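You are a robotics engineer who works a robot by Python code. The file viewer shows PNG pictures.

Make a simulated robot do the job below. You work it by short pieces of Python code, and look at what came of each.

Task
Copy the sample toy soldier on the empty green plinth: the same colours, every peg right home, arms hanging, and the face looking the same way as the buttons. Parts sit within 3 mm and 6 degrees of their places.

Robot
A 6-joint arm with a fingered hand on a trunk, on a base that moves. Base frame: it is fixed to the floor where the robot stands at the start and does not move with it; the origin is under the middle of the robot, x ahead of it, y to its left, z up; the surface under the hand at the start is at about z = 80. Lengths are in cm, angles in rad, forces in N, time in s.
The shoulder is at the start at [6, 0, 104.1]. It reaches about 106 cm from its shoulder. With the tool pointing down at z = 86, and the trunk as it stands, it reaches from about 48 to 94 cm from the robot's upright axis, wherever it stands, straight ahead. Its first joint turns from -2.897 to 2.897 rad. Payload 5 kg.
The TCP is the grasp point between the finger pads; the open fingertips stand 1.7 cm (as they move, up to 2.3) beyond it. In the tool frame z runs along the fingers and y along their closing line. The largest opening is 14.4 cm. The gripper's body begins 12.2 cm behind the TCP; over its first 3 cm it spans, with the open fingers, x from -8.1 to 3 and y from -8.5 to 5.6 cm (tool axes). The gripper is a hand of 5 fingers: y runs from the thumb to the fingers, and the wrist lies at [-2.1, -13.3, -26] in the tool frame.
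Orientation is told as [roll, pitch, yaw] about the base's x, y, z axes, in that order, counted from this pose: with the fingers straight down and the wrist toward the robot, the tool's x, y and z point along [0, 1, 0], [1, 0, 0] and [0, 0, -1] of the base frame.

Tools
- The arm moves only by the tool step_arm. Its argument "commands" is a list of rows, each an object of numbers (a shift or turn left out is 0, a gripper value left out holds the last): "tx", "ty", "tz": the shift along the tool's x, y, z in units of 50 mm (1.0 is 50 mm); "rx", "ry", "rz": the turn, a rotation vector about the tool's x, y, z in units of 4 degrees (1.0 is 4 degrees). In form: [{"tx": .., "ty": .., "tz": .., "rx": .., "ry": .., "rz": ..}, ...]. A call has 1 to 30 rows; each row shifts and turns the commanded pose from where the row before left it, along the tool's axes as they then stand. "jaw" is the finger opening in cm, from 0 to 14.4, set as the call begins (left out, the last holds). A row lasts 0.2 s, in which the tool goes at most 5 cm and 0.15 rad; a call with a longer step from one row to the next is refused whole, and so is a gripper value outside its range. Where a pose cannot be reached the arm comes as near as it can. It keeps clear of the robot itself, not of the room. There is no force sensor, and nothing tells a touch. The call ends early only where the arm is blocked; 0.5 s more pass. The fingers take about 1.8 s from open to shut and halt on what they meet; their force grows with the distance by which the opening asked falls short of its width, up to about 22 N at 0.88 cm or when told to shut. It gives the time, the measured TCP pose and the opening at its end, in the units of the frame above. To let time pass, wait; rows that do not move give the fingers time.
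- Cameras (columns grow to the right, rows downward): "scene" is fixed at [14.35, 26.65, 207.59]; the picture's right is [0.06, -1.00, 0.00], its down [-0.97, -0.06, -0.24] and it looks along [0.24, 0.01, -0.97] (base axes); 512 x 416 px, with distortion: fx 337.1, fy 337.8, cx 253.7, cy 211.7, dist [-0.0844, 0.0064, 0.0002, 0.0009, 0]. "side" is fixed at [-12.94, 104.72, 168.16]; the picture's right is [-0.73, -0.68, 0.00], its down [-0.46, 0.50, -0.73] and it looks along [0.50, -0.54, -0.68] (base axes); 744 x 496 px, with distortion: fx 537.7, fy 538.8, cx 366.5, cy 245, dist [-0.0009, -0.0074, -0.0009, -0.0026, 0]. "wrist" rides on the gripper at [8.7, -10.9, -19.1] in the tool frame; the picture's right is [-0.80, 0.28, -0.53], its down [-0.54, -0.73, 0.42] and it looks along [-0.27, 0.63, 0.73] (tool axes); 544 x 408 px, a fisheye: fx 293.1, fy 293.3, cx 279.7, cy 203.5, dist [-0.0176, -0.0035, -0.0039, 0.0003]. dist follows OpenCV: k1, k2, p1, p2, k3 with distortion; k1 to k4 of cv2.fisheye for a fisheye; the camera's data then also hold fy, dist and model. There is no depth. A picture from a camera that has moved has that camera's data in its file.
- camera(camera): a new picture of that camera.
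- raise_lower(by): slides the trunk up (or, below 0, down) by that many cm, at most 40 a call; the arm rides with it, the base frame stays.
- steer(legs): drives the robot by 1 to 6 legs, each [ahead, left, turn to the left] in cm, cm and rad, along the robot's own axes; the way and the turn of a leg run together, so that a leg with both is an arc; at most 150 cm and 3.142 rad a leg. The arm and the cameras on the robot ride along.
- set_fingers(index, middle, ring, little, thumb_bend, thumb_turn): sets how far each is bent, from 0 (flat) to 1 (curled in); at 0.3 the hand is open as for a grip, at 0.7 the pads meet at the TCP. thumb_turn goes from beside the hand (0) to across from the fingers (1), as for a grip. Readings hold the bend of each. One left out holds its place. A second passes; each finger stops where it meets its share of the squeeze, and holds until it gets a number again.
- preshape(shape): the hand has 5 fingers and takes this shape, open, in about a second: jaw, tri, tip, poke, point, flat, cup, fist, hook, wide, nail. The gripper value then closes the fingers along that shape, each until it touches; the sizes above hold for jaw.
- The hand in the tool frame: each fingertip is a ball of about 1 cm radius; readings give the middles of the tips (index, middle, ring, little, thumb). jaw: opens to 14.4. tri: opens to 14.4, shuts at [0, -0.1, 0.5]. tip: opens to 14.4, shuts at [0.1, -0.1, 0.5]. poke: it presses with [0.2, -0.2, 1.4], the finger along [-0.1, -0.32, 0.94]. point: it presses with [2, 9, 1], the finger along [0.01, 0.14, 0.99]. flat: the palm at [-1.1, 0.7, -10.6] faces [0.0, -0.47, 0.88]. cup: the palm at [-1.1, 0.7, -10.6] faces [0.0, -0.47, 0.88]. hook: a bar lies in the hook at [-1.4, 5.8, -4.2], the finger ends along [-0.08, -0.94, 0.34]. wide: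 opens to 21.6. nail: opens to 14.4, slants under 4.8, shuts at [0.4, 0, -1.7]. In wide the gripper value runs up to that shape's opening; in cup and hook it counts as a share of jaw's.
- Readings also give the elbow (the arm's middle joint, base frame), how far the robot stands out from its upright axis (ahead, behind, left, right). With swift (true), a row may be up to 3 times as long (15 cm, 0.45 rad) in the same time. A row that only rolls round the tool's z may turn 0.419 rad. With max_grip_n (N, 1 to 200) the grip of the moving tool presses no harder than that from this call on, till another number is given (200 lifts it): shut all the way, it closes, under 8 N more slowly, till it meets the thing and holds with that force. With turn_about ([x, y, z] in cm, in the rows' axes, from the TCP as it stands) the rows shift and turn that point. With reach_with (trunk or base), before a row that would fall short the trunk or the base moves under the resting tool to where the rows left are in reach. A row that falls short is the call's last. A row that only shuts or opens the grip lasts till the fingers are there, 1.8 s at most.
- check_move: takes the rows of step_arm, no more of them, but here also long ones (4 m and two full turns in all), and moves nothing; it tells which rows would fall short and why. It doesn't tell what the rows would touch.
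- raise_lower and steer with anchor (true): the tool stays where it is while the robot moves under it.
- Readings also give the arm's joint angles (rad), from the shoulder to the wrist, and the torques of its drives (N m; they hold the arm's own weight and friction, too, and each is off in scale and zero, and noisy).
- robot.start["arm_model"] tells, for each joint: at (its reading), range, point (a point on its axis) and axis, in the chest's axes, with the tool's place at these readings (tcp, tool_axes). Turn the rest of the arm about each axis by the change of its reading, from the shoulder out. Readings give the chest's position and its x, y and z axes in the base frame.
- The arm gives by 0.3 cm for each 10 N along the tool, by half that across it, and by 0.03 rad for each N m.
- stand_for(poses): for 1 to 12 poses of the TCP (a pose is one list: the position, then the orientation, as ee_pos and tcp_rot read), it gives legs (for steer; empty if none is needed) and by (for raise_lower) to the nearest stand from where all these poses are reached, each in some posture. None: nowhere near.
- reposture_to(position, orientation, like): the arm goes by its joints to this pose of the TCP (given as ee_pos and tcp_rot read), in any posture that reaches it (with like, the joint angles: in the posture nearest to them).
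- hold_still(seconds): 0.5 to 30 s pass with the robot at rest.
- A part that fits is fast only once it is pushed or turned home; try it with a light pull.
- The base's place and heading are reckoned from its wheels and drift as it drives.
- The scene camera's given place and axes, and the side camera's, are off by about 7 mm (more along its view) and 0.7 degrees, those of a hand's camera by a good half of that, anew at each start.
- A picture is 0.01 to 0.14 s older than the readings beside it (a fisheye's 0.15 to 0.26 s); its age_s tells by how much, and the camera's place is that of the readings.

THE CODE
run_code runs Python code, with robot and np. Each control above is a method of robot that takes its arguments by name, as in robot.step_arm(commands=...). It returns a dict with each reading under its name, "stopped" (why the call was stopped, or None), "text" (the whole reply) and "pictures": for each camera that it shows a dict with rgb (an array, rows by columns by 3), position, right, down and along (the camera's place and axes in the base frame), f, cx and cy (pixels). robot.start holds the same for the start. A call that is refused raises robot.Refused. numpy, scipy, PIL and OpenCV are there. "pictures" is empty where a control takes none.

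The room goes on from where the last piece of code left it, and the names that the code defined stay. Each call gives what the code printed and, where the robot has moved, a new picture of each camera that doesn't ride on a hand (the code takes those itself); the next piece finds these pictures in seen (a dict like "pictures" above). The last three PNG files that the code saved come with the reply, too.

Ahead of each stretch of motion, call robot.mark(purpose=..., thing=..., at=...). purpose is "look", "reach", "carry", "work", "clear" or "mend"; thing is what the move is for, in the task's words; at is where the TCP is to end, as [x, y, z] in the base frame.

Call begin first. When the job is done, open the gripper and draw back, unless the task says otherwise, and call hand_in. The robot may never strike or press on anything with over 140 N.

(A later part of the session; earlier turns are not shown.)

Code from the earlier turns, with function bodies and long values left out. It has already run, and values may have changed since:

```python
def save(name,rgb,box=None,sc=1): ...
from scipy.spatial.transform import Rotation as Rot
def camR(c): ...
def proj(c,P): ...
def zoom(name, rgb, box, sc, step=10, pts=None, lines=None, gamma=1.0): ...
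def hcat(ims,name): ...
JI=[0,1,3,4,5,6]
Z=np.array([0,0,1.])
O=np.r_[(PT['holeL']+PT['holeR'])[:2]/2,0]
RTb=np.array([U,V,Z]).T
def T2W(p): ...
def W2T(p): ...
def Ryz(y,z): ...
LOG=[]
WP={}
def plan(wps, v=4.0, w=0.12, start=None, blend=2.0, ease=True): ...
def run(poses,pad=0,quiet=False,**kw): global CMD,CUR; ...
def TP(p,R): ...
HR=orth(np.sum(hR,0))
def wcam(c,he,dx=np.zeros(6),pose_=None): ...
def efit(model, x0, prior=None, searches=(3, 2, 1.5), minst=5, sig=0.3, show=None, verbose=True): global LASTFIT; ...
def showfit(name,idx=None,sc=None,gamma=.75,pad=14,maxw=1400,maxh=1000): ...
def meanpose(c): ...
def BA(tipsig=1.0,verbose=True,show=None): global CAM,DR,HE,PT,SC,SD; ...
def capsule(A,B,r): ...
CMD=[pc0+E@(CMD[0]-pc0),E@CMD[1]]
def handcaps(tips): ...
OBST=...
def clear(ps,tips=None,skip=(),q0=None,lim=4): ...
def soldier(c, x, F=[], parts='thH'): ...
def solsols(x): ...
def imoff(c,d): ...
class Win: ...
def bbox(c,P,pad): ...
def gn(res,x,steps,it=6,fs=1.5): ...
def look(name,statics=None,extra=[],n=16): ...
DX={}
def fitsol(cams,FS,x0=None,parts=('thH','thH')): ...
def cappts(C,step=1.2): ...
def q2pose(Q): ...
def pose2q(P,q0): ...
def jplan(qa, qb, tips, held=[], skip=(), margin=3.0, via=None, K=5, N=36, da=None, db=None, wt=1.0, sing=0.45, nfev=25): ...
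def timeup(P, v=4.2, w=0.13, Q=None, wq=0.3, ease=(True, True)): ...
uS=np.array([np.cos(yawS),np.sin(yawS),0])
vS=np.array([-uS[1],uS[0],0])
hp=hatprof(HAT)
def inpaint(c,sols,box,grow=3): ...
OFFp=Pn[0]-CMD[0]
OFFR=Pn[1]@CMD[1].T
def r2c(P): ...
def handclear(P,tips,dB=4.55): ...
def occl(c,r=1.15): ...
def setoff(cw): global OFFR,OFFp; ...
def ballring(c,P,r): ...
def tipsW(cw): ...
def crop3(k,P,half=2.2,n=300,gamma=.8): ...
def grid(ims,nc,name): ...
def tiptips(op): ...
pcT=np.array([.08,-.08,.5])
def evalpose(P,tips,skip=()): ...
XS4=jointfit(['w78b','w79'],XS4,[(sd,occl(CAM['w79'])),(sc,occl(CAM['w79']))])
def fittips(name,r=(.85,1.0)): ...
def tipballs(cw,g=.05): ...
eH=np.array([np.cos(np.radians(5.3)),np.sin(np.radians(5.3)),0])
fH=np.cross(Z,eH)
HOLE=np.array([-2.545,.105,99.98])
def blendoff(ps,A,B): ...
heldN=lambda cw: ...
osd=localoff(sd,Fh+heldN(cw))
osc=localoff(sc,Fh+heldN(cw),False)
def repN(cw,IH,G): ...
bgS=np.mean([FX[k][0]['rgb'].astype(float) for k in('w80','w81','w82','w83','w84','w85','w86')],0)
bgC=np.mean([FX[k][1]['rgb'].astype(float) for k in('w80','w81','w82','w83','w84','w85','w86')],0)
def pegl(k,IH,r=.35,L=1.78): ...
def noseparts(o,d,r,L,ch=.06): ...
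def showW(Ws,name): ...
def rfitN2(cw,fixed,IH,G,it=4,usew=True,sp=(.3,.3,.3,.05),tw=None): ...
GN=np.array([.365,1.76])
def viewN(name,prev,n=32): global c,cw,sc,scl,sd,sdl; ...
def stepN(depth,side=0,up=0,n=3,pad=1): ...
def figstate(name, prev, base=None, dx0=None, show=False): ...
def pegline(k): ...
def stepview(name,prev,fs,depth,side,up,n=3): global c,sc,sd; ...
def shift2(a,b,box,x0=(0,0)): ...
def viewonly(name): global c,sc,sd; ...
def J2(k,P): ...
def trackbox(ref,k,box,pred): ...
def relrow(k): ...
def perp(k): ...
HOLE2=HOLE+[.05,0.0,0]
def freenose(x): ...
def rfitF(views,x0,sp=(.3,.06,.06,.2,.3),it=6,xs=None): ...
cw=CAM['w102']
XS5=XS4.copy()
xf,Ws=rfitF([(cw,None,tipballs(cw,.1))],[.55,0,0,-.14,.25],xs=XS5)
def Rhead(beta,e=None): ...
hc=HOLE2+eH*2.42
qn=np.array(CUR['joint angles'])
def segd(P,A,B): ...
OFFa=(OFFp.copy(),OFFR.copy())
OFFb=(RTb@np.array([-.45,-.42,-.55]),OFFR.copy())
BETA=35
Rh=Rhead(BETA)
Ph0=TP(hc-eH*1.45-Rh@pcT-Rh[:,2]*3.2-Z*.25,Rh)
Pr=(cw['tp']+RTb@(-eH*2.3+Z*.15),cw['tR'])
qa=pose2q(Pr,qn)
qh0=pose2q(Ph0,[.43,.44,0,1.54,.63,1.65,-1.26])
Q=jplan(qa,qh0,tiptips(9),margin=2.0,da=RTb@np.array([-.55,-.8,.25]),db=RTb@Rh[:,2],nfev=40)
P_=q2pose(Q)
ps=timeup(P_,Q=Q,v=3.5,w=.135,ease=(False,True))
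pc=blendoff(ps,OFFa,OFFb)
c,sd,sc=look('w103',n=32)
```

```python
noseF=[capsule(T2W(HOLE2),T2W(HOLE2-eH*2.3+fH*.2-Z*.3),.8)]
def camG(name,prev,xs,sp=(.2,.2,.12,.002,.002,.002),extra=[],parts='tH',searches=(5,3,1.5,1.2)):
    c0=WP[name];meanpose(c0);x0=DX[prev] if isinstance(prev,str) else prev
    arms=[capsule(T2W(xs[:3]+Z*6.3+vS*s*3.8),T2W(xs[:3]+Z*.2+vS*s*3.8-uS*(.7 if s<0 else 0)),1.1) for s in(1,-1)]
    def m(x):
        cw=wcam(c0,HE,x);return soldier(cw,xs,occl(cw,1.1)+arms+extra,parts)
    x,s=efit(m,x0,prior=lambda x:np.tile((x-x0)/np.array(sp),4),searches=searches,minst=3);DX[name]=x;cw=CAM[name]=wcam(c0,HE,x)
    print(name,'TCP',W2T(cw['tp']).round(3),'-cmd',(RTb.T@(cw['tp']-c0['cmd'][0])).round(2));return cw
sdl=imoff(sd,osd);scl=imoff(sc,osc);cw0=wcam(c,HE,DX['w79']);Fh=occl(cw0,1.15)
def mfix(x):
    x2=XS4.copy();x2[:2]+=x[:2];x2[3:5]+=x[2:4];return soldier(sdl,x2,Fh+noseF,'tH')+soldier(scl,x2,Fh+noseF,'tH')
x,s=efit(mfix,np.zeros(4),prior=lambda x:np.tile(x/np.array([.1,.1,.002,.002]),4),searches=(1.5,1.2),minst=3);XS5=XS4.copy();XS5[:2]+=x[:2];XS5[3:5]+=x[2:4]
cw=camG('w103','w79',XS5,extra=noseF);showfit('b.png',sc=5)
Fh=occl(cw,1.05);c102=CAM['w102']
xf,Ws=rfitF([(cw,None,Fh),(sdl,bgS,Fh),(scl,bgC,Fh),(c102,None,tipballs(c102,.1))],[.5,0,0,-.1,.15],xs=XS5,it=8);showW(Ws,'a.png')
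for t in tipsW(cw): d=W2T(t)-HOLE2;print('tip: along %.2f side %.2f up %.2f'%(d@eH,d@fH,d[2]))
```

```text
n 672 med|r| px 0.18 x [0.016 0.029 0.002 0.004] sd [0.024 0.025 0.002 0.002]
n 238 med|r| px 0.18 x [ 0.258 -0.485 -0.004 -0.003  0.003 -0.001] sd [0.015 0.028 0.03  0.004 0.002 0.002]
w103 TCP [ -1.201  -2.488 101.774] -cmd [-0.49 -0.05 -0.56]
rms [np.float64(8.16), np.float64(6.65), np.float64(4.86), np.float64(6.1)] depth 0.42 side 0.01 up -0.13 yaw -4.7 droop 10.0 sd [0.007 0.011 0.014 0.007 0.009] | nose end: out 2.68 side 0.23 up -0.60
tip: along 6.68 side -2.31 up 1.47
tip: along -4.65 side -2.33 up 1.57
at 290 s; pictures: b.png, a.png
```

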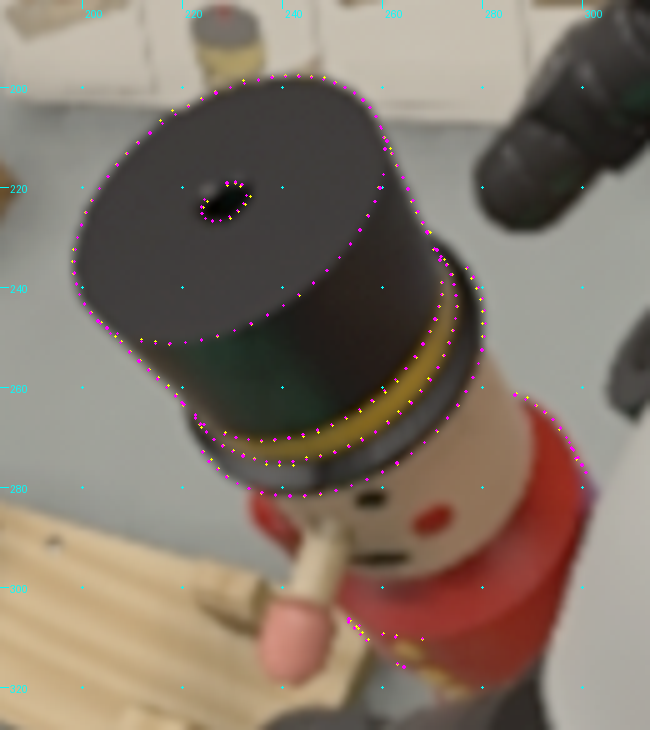

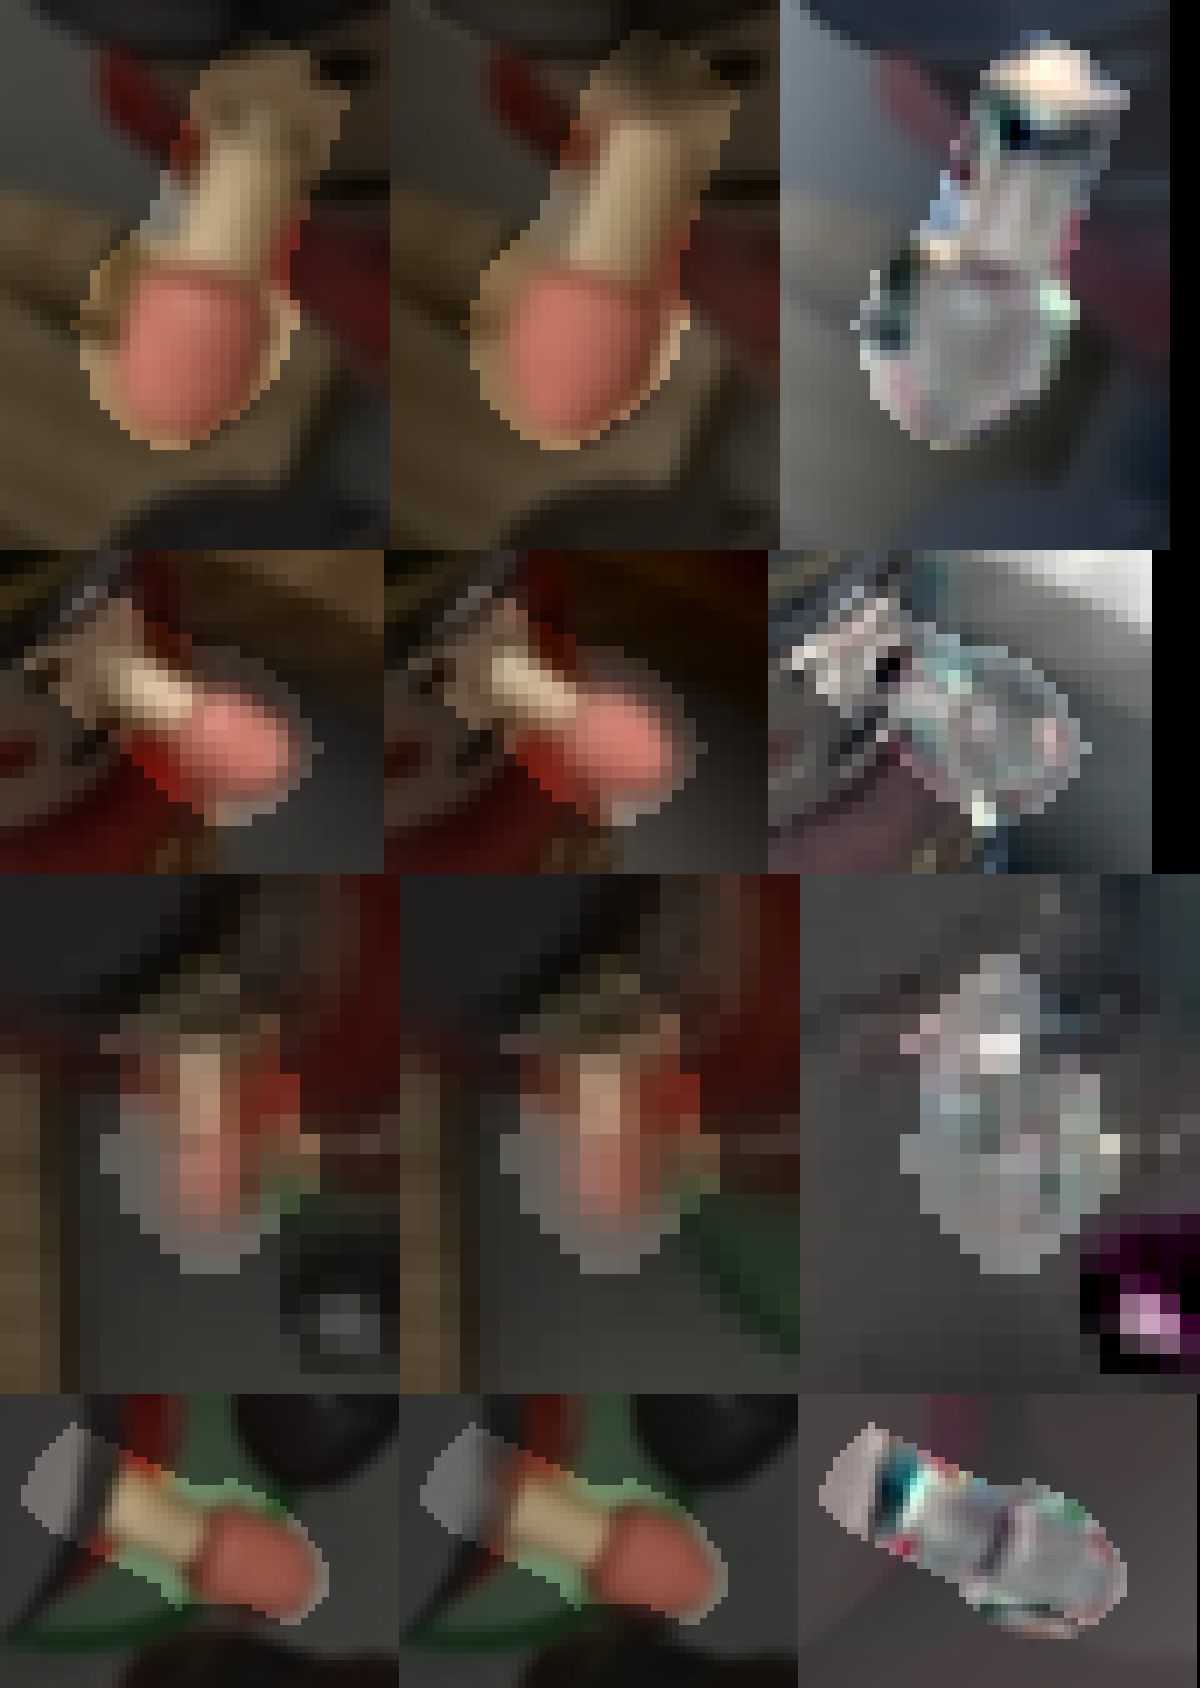

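```python
import inspect
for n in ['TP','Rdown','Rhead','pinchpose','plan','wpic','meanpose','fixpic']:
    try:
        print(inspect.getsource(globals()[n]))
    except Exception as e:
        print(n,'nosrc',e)
c,sd,sc=look('w104')
cw=camG('w104','w103',XS5,extra=noseF if 'noseF' in globals() else [])
setoff(cw)
H2=T2W(HOLE2)
hcat([crop3(cw,H2,half=7,n=500),crop3(sd,H2,half=7,n=500),crop3(sc,H2,half=7,n=500)],'a.png')
save('b.png',c['rgb'],sc=2)
print(HOLE2,eH,fH,xf,XS5,hc)
```

```text
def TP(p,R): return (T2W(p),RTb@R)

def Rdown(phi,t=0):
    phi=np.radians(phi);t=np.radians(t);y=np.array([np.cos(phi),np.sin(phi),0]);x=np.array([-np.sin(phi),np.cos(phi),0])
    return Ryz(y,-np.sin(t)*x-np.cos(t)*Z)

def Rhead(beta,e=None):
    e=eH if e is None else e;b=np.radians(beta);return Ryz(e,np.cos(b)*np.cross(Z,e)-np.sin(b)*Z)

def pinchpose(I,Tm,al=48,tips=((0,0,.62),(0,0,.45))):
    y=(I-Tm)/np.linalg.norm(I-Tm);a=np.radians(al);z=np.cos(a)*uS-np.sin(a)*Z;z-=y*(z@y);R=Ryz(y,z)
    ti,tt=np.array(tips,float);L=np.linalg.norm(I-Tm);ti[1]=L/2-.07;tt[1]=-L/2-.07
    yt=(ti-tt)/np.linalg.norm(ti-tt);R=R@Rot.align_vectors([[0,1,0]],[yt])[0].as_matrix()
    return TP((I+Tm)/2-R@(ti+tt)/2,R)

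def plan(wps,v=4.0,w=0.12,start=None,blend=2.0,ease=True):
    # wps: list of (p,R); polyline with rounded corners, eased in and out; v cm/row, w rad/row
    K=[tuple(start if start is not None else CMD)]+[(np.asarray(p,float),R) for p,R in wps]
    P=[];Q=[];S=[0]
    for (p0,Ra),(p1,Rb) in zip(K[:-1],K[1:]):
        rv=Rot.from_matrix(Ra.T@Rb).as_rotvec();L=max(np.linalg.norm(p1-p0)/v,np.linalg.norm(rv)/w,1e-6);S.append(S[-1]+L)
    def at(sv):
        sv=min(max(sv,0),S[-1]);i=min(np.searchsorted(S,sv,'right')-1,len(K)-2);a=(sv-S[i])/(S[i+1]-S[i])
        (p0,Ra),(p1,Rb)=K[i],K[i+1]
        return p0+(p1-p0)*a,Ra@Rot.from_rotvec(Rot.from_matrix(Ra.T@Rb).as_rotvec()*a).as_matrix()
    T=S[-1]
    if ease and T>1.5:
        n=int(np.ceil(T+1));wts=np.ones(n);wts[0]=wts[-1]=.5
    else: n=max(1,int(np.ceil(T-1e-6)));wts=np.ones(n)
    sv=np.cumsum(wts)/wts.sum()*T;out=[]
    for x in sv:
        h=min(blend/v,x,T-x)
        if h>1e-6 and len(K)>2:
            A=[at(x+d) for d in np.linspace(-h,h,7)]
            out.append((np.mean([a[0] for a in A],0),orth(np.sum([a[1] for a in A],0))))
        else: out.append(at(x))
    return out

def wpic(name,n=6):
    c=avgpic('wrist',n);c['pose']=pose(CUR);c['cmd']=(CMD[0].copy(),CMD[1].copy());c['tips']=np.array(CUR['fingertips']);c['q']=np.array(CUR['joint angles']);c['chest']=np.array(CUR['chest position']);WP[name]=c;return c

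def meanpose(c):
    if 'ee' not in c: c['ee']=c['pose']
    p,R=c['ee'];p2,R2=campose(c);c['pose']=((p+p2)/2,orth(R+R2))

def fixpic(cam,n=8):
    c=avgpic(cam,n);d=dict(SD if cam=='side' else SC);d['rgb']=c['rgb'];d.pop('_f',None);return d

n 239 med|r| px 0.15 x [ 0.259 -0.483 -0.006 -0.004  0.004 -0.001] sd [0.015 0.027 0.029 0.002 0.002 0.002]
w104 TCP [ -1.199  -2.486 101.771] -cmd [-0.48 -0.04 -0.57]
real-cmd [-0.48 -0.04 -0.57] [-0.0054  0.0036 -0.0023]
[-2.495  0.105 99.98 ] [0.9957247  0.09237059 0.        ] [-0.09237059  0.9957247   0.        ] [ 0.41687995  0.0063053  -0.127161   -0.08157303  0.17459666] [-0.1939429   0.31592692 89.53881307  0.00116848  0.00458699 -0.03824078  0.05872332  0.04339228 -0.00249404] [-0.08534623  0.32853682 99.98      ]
at 290 s; pictures: a.png, b.png
```

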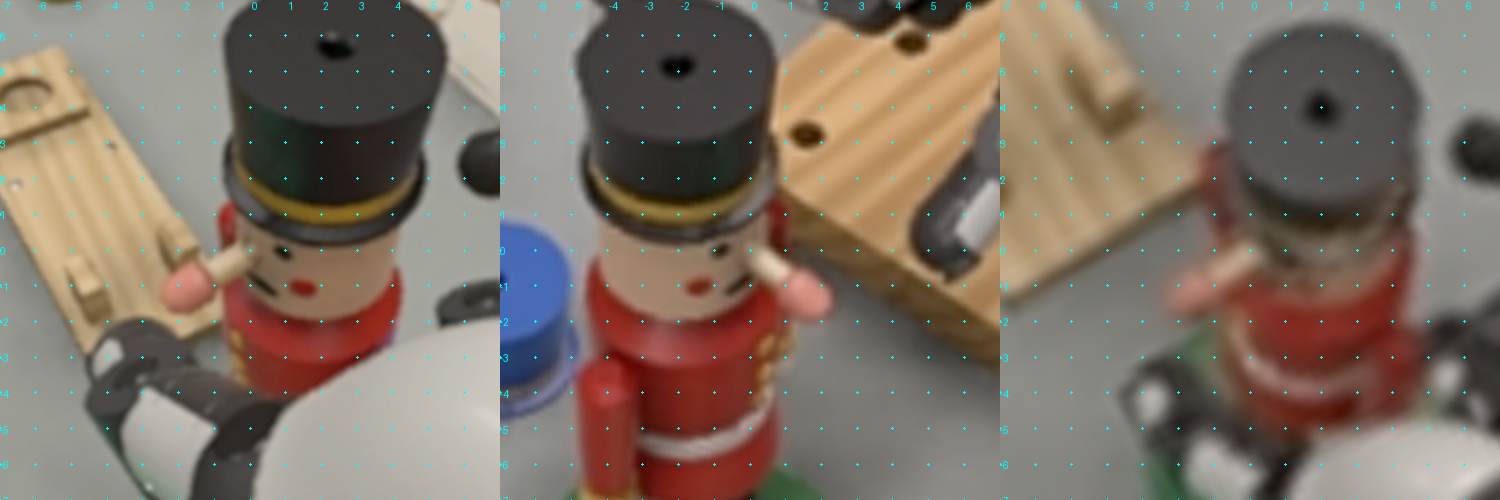

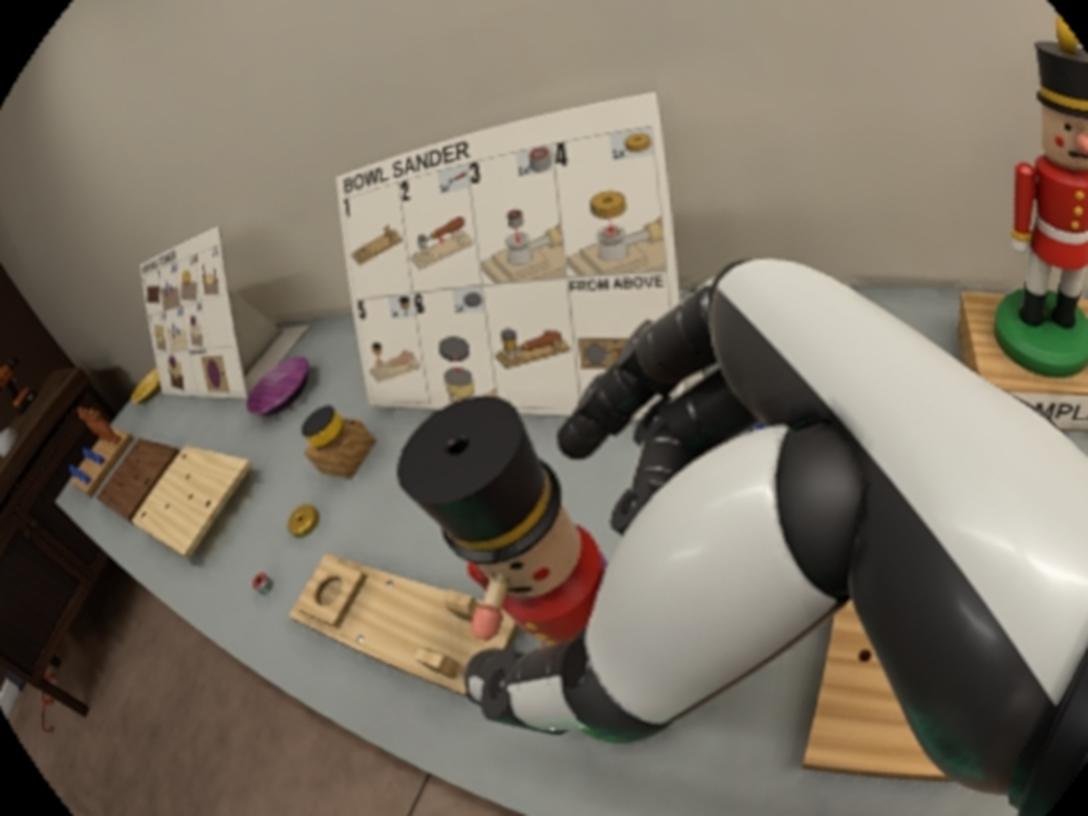

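```python
print(CUR['fingertips'],CUR['opening'])
print([ (l['opening'],np.round(l['fingertips'][0],2).tolist(),np.round(l['fingertips'][4],2).tolist()) for l in LOG[-60:] if 'fingertips' in l][::4])
xf,Ws=rfitF([(cw,None,occl(cw,1.1)),(sd,bgS,occl(cw,1.1)),(sc,bgC,occl(cw,1.1))],xf,xs=XS5)
showW(Ws,'a.png')
def HP(a,s,u): return HOLE2+eH*a+fH*s+Z*u
def relH(Pw):
    d=W2T(Pw)-HOLE2;return np.array([d@eH,d@fH,d[2]])
def pp(I,Tm,ti,tt,beta=35):
    y=(I-Tm)/np.linalg.norm(I-Tm);b=np.radians(beta);z=np.cos(b)*fH-np.sin(b)*Z;z=z-y*(z@y);R=Ryz(y,z)
    ti=np.array(ti,float);tt=np.array(tt,float);L=np.linalg.norm(I-Tm);m=(ti[1]+tt[1])/2;ti[1]=m+L/2;tt[1]=m-L/2
    yt=(ti-tt)/np.linalg.norm(ti-tt);R=R@Rot.align_vectors([[0,1,0]],[yt])[0].as_matrix()
    return TP((I+Tm)/2-R@(ti+tt)/2,R)
print([relH(t).round(2) for t in tipsW(cw)])
t=np.array(CUR['fingertips'])
P1=pp(HP(6.04,0,-.1),HP(-4.07,.3,-.9),t[0],t[4])
print(W2T(P1[0]).round(2),handclear(P1,tiptips(8.0)),evalpose(P1,tiptips(8.0)))
```

```text
[[0.0, 5.63, 0.5], [-1.33, -0.61, -6.65], [-3.48, -0.99, -7.81], [-5.19, -1.1, -8.78], [-0.01, -5.7, 0.44]] 9.1
[(3.05, [1.21, 2.42, 0.5], [-0.01, -2.37, 0.44]), (9.41, [0.03, 5.48, 0.61], [-0.09, -6.01, 0.4]), (1.8, [0.39, 1.74, -1.57], [0.32, -1.94, -1.83]), (1.09, [0.37, 1.4, -1.59], [0.33, -1.9, -1.72]), (0.92, [0.53, 1.24, -1.54], [0.36, -1.76, -1.77]), (0.81, [0.52, 1.35, -1.5], [0.36, -1.76, -1.77]), (2.8, [0.31, 2.39, -1.61], [0.35, -2.49, -1.68]), (10.51, [0.01, 6.27, 0.62], [0.01, -6.56, 0.45]), (13.23, [-0.04, 8.11, 0.38], [-0.03, -8.31, 0.27]), (2.43, [0.14, 2.2, 0.59], [-0.01, -2.28, 0.44]), (0.65, [0.28, 1.32, 0.63], [0.03, -1.73, 0.4]), (0.35, [0.24, 1.31, 0.75], [0.0, -1.58, 0.43]), (0.35, [0.24, 1.31, 0.75], [0.0, -1.58, 0.43]), (0.45, [0.24, 1.31, 0.75], [0.02, -1.77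, 0.42]), (0.58, [0.07, 1.26, 0.58], [0.02, -1.77, 0.42])]
rms [np.float64(7.64), np.float64(6.57), np.float64(4.86)] depth 0.41 side 0.02 up -0.11 yaw -4.1 droop 10.4 sd [0.01  0.013 0.015 0.008 0.01 ] | nose end: out 2.69 side 0.22 up -0.61
[array([ 6.68, -2.31,  1.46]), array([-4.65, -2.33,  1.57])]
[-1.49 -0.04 99.75] (np.float64(0.23), array([0.1, 5. , 0.6]), array([4.78, 1.77])) [(array([ 0.44,  0.41,  1.64,  0.74,  1.59, -1.36]), {'soldier': 1.3, 'noseon': 0.4}), (array([ 0.44,  0.41,  1.64, -1.45, -1.59,  2.73]), {'soldier': 1.3, 'noseon': 0.4})]
at 290 s; pictures: a.png
```

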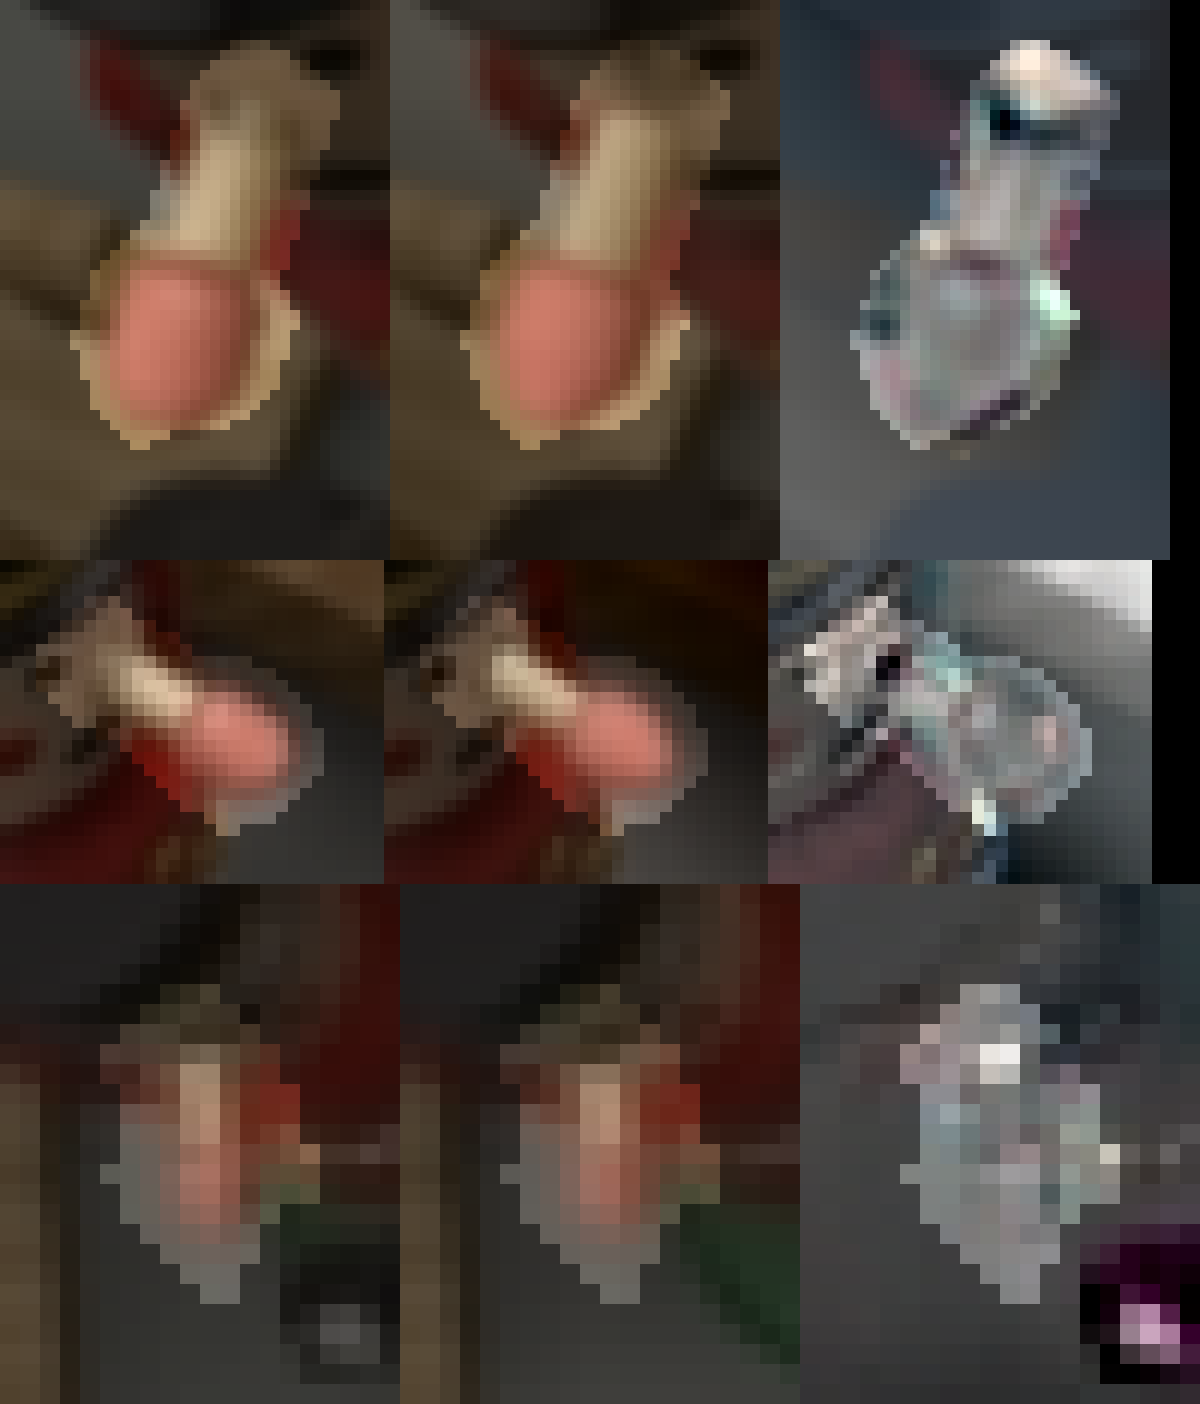

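```python
P1=pp(HP(6.09,0,-.1),HP(-4.17,.25,-.9),t[0],t[4])
robot.mark(purpose='reach',thing='nose',at=P1[0].round(1).tolist())
r=run(plan([r2c(P1)],v=.7,w=.03),pad=1,jaw=8.15)
c,sd,sc=look('w105')
cw=camG('w105','w104',XS5,extra=noseF)
setoff(cw)
print([relH(t).round(2) for t in tipsW(cw)])
def view3(cw,sd,sc,name='a.png',half=5,P=None):
    P=T2W(HP(.5,0,0)) if P is None else P;ims=[]
    for k in (cw,sd,sc): ims.append(crop3(k,P,half=half,n=520))
    hcat(ims,name)
view3(cw,sd,sc,half=6.5)
```

```text
t 291.3 stop None pos [32.82, 71.84, 99.74] T [-1.58  0.45 99.74] rot [0.967, -0.086, 0.289] open 8.14
  q [0.44, 0.405, 0.0, 1.646, 0.747, 1.602, -1.37] tau [0.98, -27.09, 0.08, -13.92, 2.88, 2.33, -0.02] chest [-31.27, 69.2, 96.03]
  bend [0.47, 0.93, 0.95, 0.96, 0.47, 1.0] tips [[-0.01, 5.05, 0.52], [-1.27, -0.51, -6.58], [-3.48, -0.99, -7.81], [-5.04, -1.1, -8.82], [0.0, -5.14, 0.48]]
  rows 7 meas-cmd T [-0.55  0.47 -0.58] rot [-0.0009 -0.0018  0.0043]
Traceback (most recent call last):
  File "code233", line 5, in <module>
    cw=camG('w105','w104',XS5,extra=noseF)
  File "code228", line 3, in camG
    c0=WP[name];meanpose(c0);x0=DX[prev] if isinstance(prev,str) else prev
                ~~~~~~~~^^^^
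  File "code17", line 7, in meanpose
    p,R=c['ee'];p2,R2=campose(c);c['pose']=((p+p2)/2,orth(R+R2))
                      ~~~~~~~^^^
  File "code15", line 3, in campose
    Rc=camR(c).T;R=Rc@HR.T;return np.asarray(c['position'])-R@HP,R
                                                            ~^~~
ValueError: matmul: Input operand 1 does not have enough dimensions (has 0, gufunc core with signature (n?,k),(k,m?)->(n?,m?) requires 1)
at 291 s; pictures: scene, side
```

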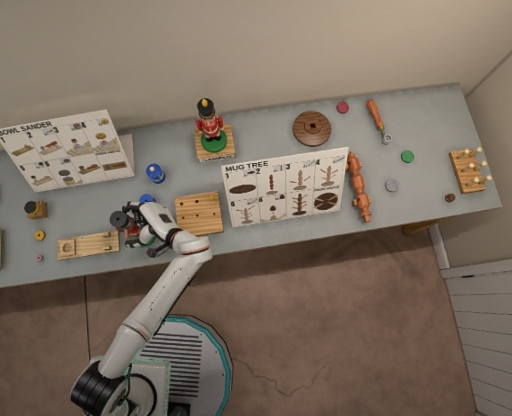

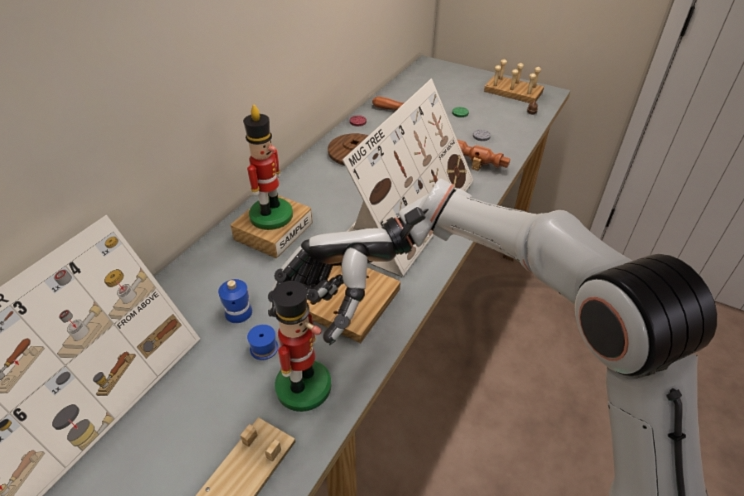

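```python
import linecache,re
HPt=HP
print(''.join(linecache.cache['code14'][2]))
print(np.shape(hp))
# cross-check from stored pictures whose mean pose was computed before
for n in ['w104','w103','w100']:
    c0=WP[n];p2=2*c0['pose'][0]-c0['ee'][0];R=camR(c0).T@HR.T;print(n,R.T@(np.asarray(c0['position'])-p2))
```

```text
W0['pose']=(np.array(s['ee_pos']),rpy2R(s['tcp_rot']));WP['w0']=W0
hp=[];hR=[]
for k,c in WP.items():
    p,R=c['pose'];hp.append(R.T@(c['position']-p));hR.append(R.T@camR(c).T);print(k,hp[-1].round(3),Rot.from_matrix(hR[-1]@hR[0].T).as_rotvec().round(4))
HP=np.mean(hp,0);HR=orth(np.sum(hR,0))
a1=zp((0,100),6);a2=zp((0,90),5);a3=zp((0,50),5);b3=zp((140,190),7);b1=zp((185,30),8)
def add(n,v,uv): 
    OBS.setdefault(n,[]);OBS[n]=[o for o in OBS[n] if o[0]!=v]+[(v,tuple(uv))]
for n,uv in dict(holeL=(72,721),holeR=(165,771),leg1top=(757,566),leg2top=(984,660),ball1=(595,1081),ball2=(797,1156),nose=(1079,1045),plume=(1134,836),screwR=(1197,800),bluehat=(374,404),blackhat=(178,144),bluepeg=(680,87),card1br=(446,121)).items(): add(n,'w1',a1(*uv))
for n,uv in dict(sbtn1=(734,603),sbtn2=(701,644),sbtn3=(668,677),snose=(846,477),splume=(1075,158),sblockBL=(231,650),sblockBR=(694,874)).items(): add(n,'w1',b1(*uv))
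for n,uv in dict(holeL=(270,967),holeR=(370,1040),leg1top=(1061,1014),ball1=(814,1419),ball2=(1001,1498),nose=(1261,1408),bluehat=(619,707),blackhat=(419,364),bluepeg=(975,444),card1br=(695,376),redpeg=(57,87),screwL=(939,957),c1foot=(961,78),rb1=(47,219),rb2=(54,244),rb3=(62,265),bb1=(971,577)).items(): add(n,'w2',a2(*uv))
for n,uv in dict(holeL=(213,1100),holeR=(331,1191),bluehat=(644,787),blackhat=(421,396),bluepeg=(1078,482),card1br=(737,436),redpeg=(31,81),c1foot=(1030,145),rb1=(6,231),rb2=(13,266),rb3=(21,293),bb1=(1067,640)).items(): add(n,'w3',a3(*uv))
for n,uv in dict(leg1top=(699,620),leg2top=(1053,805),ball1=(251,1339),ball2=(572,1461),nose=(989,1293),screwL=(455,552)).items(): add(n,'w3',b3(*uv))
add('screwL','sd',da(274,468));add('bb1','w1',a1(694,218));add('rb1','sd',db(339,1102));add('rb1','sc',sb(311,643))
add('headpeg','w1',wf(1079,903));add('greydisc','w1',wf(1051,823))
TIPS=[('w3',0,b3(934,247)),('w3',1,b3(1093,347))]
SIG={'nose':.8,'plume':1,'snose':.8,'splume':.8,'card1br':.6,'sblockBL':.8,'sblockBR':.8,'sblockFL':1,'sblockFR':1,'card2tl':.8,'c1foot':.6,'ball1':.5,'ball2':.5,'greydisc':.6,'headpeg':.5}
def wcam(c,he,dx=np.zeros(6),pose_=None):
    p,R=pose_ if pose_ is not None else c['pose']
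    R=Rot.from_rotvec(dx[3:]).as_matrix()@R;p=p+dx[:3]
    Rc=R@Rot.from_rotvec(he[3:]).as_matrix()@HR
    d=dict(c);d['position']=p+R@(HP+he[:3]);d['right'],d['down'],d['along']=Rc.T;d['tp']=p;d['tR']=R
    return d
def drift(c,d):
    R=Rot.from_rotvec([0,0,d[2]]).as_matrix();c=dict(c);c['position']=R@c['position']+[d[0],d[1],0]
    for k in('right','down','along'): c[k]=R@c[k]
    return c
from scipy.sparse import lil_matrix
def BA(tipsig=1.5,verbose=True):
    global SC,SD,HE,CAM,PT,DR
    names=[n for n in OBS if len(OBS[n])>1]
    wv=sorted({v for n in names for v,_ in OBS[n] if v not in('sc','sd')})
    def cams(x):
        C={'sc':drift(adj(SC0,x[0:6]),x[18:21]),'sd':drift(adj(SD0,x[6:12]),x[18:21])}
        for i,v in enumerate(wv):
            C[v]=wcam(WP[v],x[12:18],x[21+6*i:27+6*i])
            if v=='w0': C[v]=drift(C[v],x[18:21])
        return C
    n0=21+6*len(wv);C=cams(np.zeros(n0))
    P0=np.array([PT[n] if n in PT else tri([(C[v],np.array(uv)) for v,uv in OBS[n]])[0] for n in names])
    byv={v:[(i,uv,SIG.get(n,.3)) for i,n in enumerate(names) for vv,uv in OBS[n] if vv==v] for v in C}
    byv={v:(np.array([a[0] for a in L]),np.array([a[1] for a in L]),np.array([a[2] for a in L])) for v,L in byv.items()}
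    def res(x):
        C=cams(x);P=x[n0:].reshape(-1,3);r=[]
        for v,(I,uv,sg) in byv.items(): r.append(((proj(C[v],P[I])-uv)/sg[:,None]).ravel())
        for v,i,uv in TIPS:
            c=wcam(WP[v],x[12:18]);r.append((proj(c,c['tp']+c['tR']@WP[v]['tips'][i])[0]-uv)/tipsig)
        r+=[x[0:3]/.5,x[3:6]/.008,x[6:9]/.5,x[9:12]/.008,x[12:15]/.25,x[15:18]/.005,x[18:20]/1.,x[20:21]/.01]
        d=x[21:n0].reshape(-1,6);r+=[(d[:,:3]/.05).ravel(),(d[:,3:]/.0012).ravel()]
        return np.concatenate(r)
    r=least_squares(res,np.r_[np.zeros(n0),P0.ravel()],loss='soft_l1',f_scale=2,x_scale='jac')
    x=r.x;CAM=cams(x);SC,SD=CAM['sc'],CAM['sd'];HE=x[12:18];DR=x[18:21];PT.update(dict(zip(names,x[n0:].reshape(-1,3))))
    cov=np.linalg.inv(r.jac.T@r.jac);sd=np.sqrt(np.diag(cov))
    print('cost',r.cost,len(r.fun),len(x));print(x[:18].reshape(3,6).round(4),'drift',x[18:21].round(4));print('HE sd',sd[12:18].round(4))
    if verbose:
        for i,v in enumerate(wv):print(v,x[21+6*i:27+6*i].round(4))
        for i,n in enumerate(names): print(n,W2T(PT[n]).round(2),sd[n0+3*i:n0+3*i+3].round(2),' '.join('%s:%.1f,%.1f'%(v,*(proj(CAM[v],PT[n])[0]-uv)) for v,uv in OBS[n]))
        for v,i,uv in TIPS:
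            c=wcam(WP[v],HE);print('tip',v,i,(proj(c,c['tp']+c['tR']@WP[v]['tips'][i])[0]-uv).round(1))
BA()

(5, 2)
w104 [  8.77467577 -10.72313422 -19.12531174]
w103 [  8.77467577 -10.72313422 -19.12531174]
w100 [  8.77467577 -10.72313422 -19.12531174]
at 291 s; pictures: none, as the robot has not moved
```

```python
c0=WP['w104'];p2=2*c0['pose'][0]-c0['ee'][0];R=camR(c0).T@HR.T;HP=R.T@(np.asarray(c0['position'])-p2)
def atH(a,s,u): return HOLE2+eH*a+fH*s+Z*u
def view3(cw,sd,sc,name='a.png',half=5,P=None):
    P=T2W(atH(.5,0,0)) if P is None else P
    hcat([crop3(k,P,half=half,n=520) for k in (cw,sd,sc)],name)
cw=camG('w105','w104',XS5,extra=noseF)
setoff(cw)
print([relH(t).round(2) for t in tipsW(cw)])
view3(cw,sd,sc,half=6.5)
xf,Ws=rfitF([(cw,None,tipballs(cw)),(sd,bgS,occl(cw,1.1)),(sc,bgC,occl(cw,1.1))],xf,xs=XS5)
print(fittips('w105'))
def rings(cams,cw,name='b.png',half=36):
    ims=[]
    for k in cams:
        for i,rr in((1,1.0),(0,.85)):
            P=tipsW(cw)[i];u,v=proj(k,P)[0];s=np.linalg.norm(proj(k,P+np.array(k['right']))[0]-[u,v]);h=int(s*3.2)
            ims.append(zoom(None,k['rgb'],(int(u)-h,int(v)-h,int(u)+h,int(v)+h),max(1,400//(2*h)),step=1000,lines=[ballring(k,P,rr)],gamma=.7).resize((400,400)))
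    grid(ims[0::2]+ims[1::2],len(cams),name)
rings([cw,sd,sc],cw)
```

```text
n 206 med|r| px 0.21 x [ 0.257 -0.342  0.113 -0.005  0.004 -0.001] sd [0.02  0.029 0.025 0.002 0.002 0.002]
w105 TCP [-1.453  0.02  99.824] -cmd [-0.42  0.04 -0.5 ]
real-cmd [-0.42  0.04 -0.5 ] [-0.0039  0.0024  0.0038]
[array([ 6.1 ,  0.12, -0.05]), array([-4.06,  0.33, -0.85])]
rms [np.float64(5.56), np.float64(7.36), np.float64(5.35)] depth 0.40 side 0.09 up -0.18 yaw -2.2 droop 8.3 sd [0.01  0.009 0.011 0.007 0.01 ] | nose end: out 2.72 side 0.20 up -0.58
n 15 med|r| px 0.17 x [-0.054 -0.04   0.034 -0.062] sd [0.199 0.255 0.039 0.04 ]
[-0.0538481  -0.04018777  0.03437994 -0.06198609]
at 291 s; pictures: a.png, b.png
```

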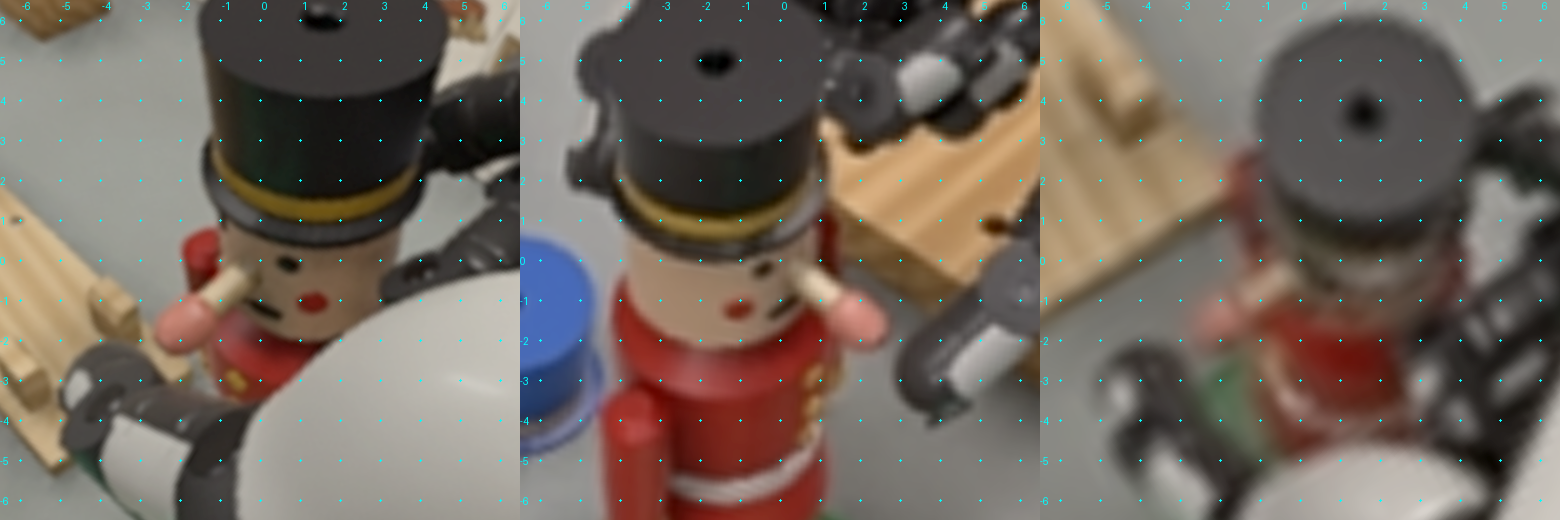

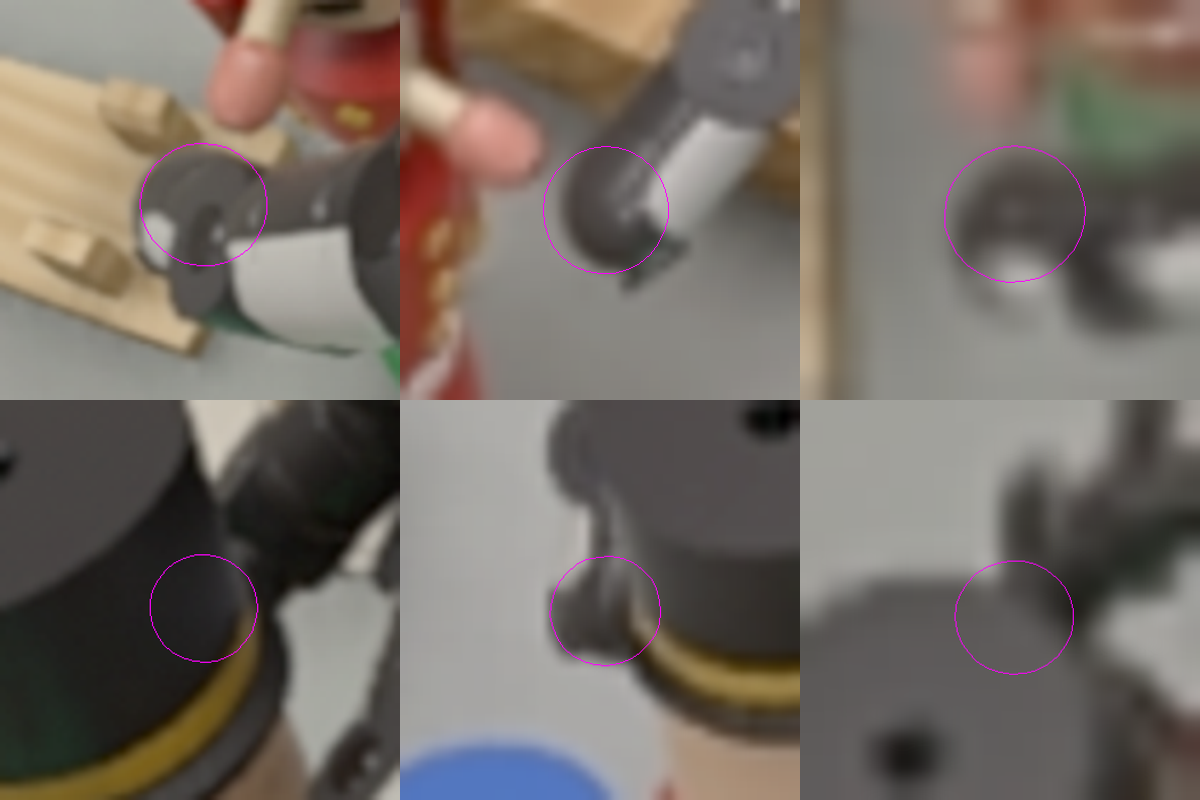

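```python
robot.mark(purpose='work',thing='nose',at=T2W(atH(1.6,0,-.2)).round(1).tolist())
r0n=CUR
r=run([tuple(CMD)],pad=1,jaw=7.3,max_grip_n=8)
c,sd,sc=look('w106')
XS6,sh=fitsol([sd,sc],occl(cw,1.3)+noseF,XS5)
cw=camG('w106','w105',XS6,extra=noseF)
setoff(cw)
print([relH(t).round(2) for t in tipsW(cw)])
view3(cw,sd,sc,half=6.5)
xf1,Ws=rfitF([(cw,None,tipballs(cw)),(sd,bgS,tipballs(cw)),(sc,bgC,tipballs(cw))],xf,xs=XS6)
rings([cw,sd,sc],cw)
```

```text
t 292.5 stop None pos [32.83, 71.84, 99.76] T [-1.57  0.45 99.76] rot [0.967, -0.086, 0.289] open 7.38
  q [0.44, 0.405, 0.0, 1.646, 0.747, 1.604, -1.37] tau [0.85, -26.68, 0.03, -14.04, 2.72, 2.28, -0.02] chest [-31.27, 69.21, 96.03]
  bend [0.49, 0.93, 0.95, 0.96, 0.5, 1.0] tips [[0.04, 4.71, 0.51], [-1.28, -0.52, -6.63], [-3.51, -1.02, -7.89], [-5.05, -1.2, -8.79], [0.01, -4.9, 0.36]]
  rows 2 meas-cmd T [-0.54  0.47 -0.56] rot [-0.0009 -0.0018  0.0043]
soldier [-0.23   0.332 89.526  0.007 -0.016 -0.228  0.276  0.155  0.012] shoulder centre [-0.328  0.288 95.655] sd [0.032 0.039 0.029 0.005 0.006]
n 215 med|r| px 0.22 x [ 0.241 -0.364  0.02  -0.004  0.004 -0.001] sd [0.018 0.028 0.023 0.002 0.002 0.002]
w106 TCP [-1.466 -0.003 99.754] -cmd [-0.44  0.02 -0.57]
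real-cmd [-0.44  0.02 -0.57] [-0.003   0.0024  0.004 ]
[array([ 5.74,  0.13, -0.1 ]), array([-3.84,  0.21, -0.82])]
rms [np.float64(6.46), np.float64(9.55), np.float64(5.31)] depth 0.26 side 0.06 up -0.23 yaw -0.9 droop 5.3 sd [0.012 0.011 0.014 0.007 0.01 ] | nose end: out 2.87 side 0.10 up -0.49
at 293 s; pictures: scene, side, a.png, b.png
```

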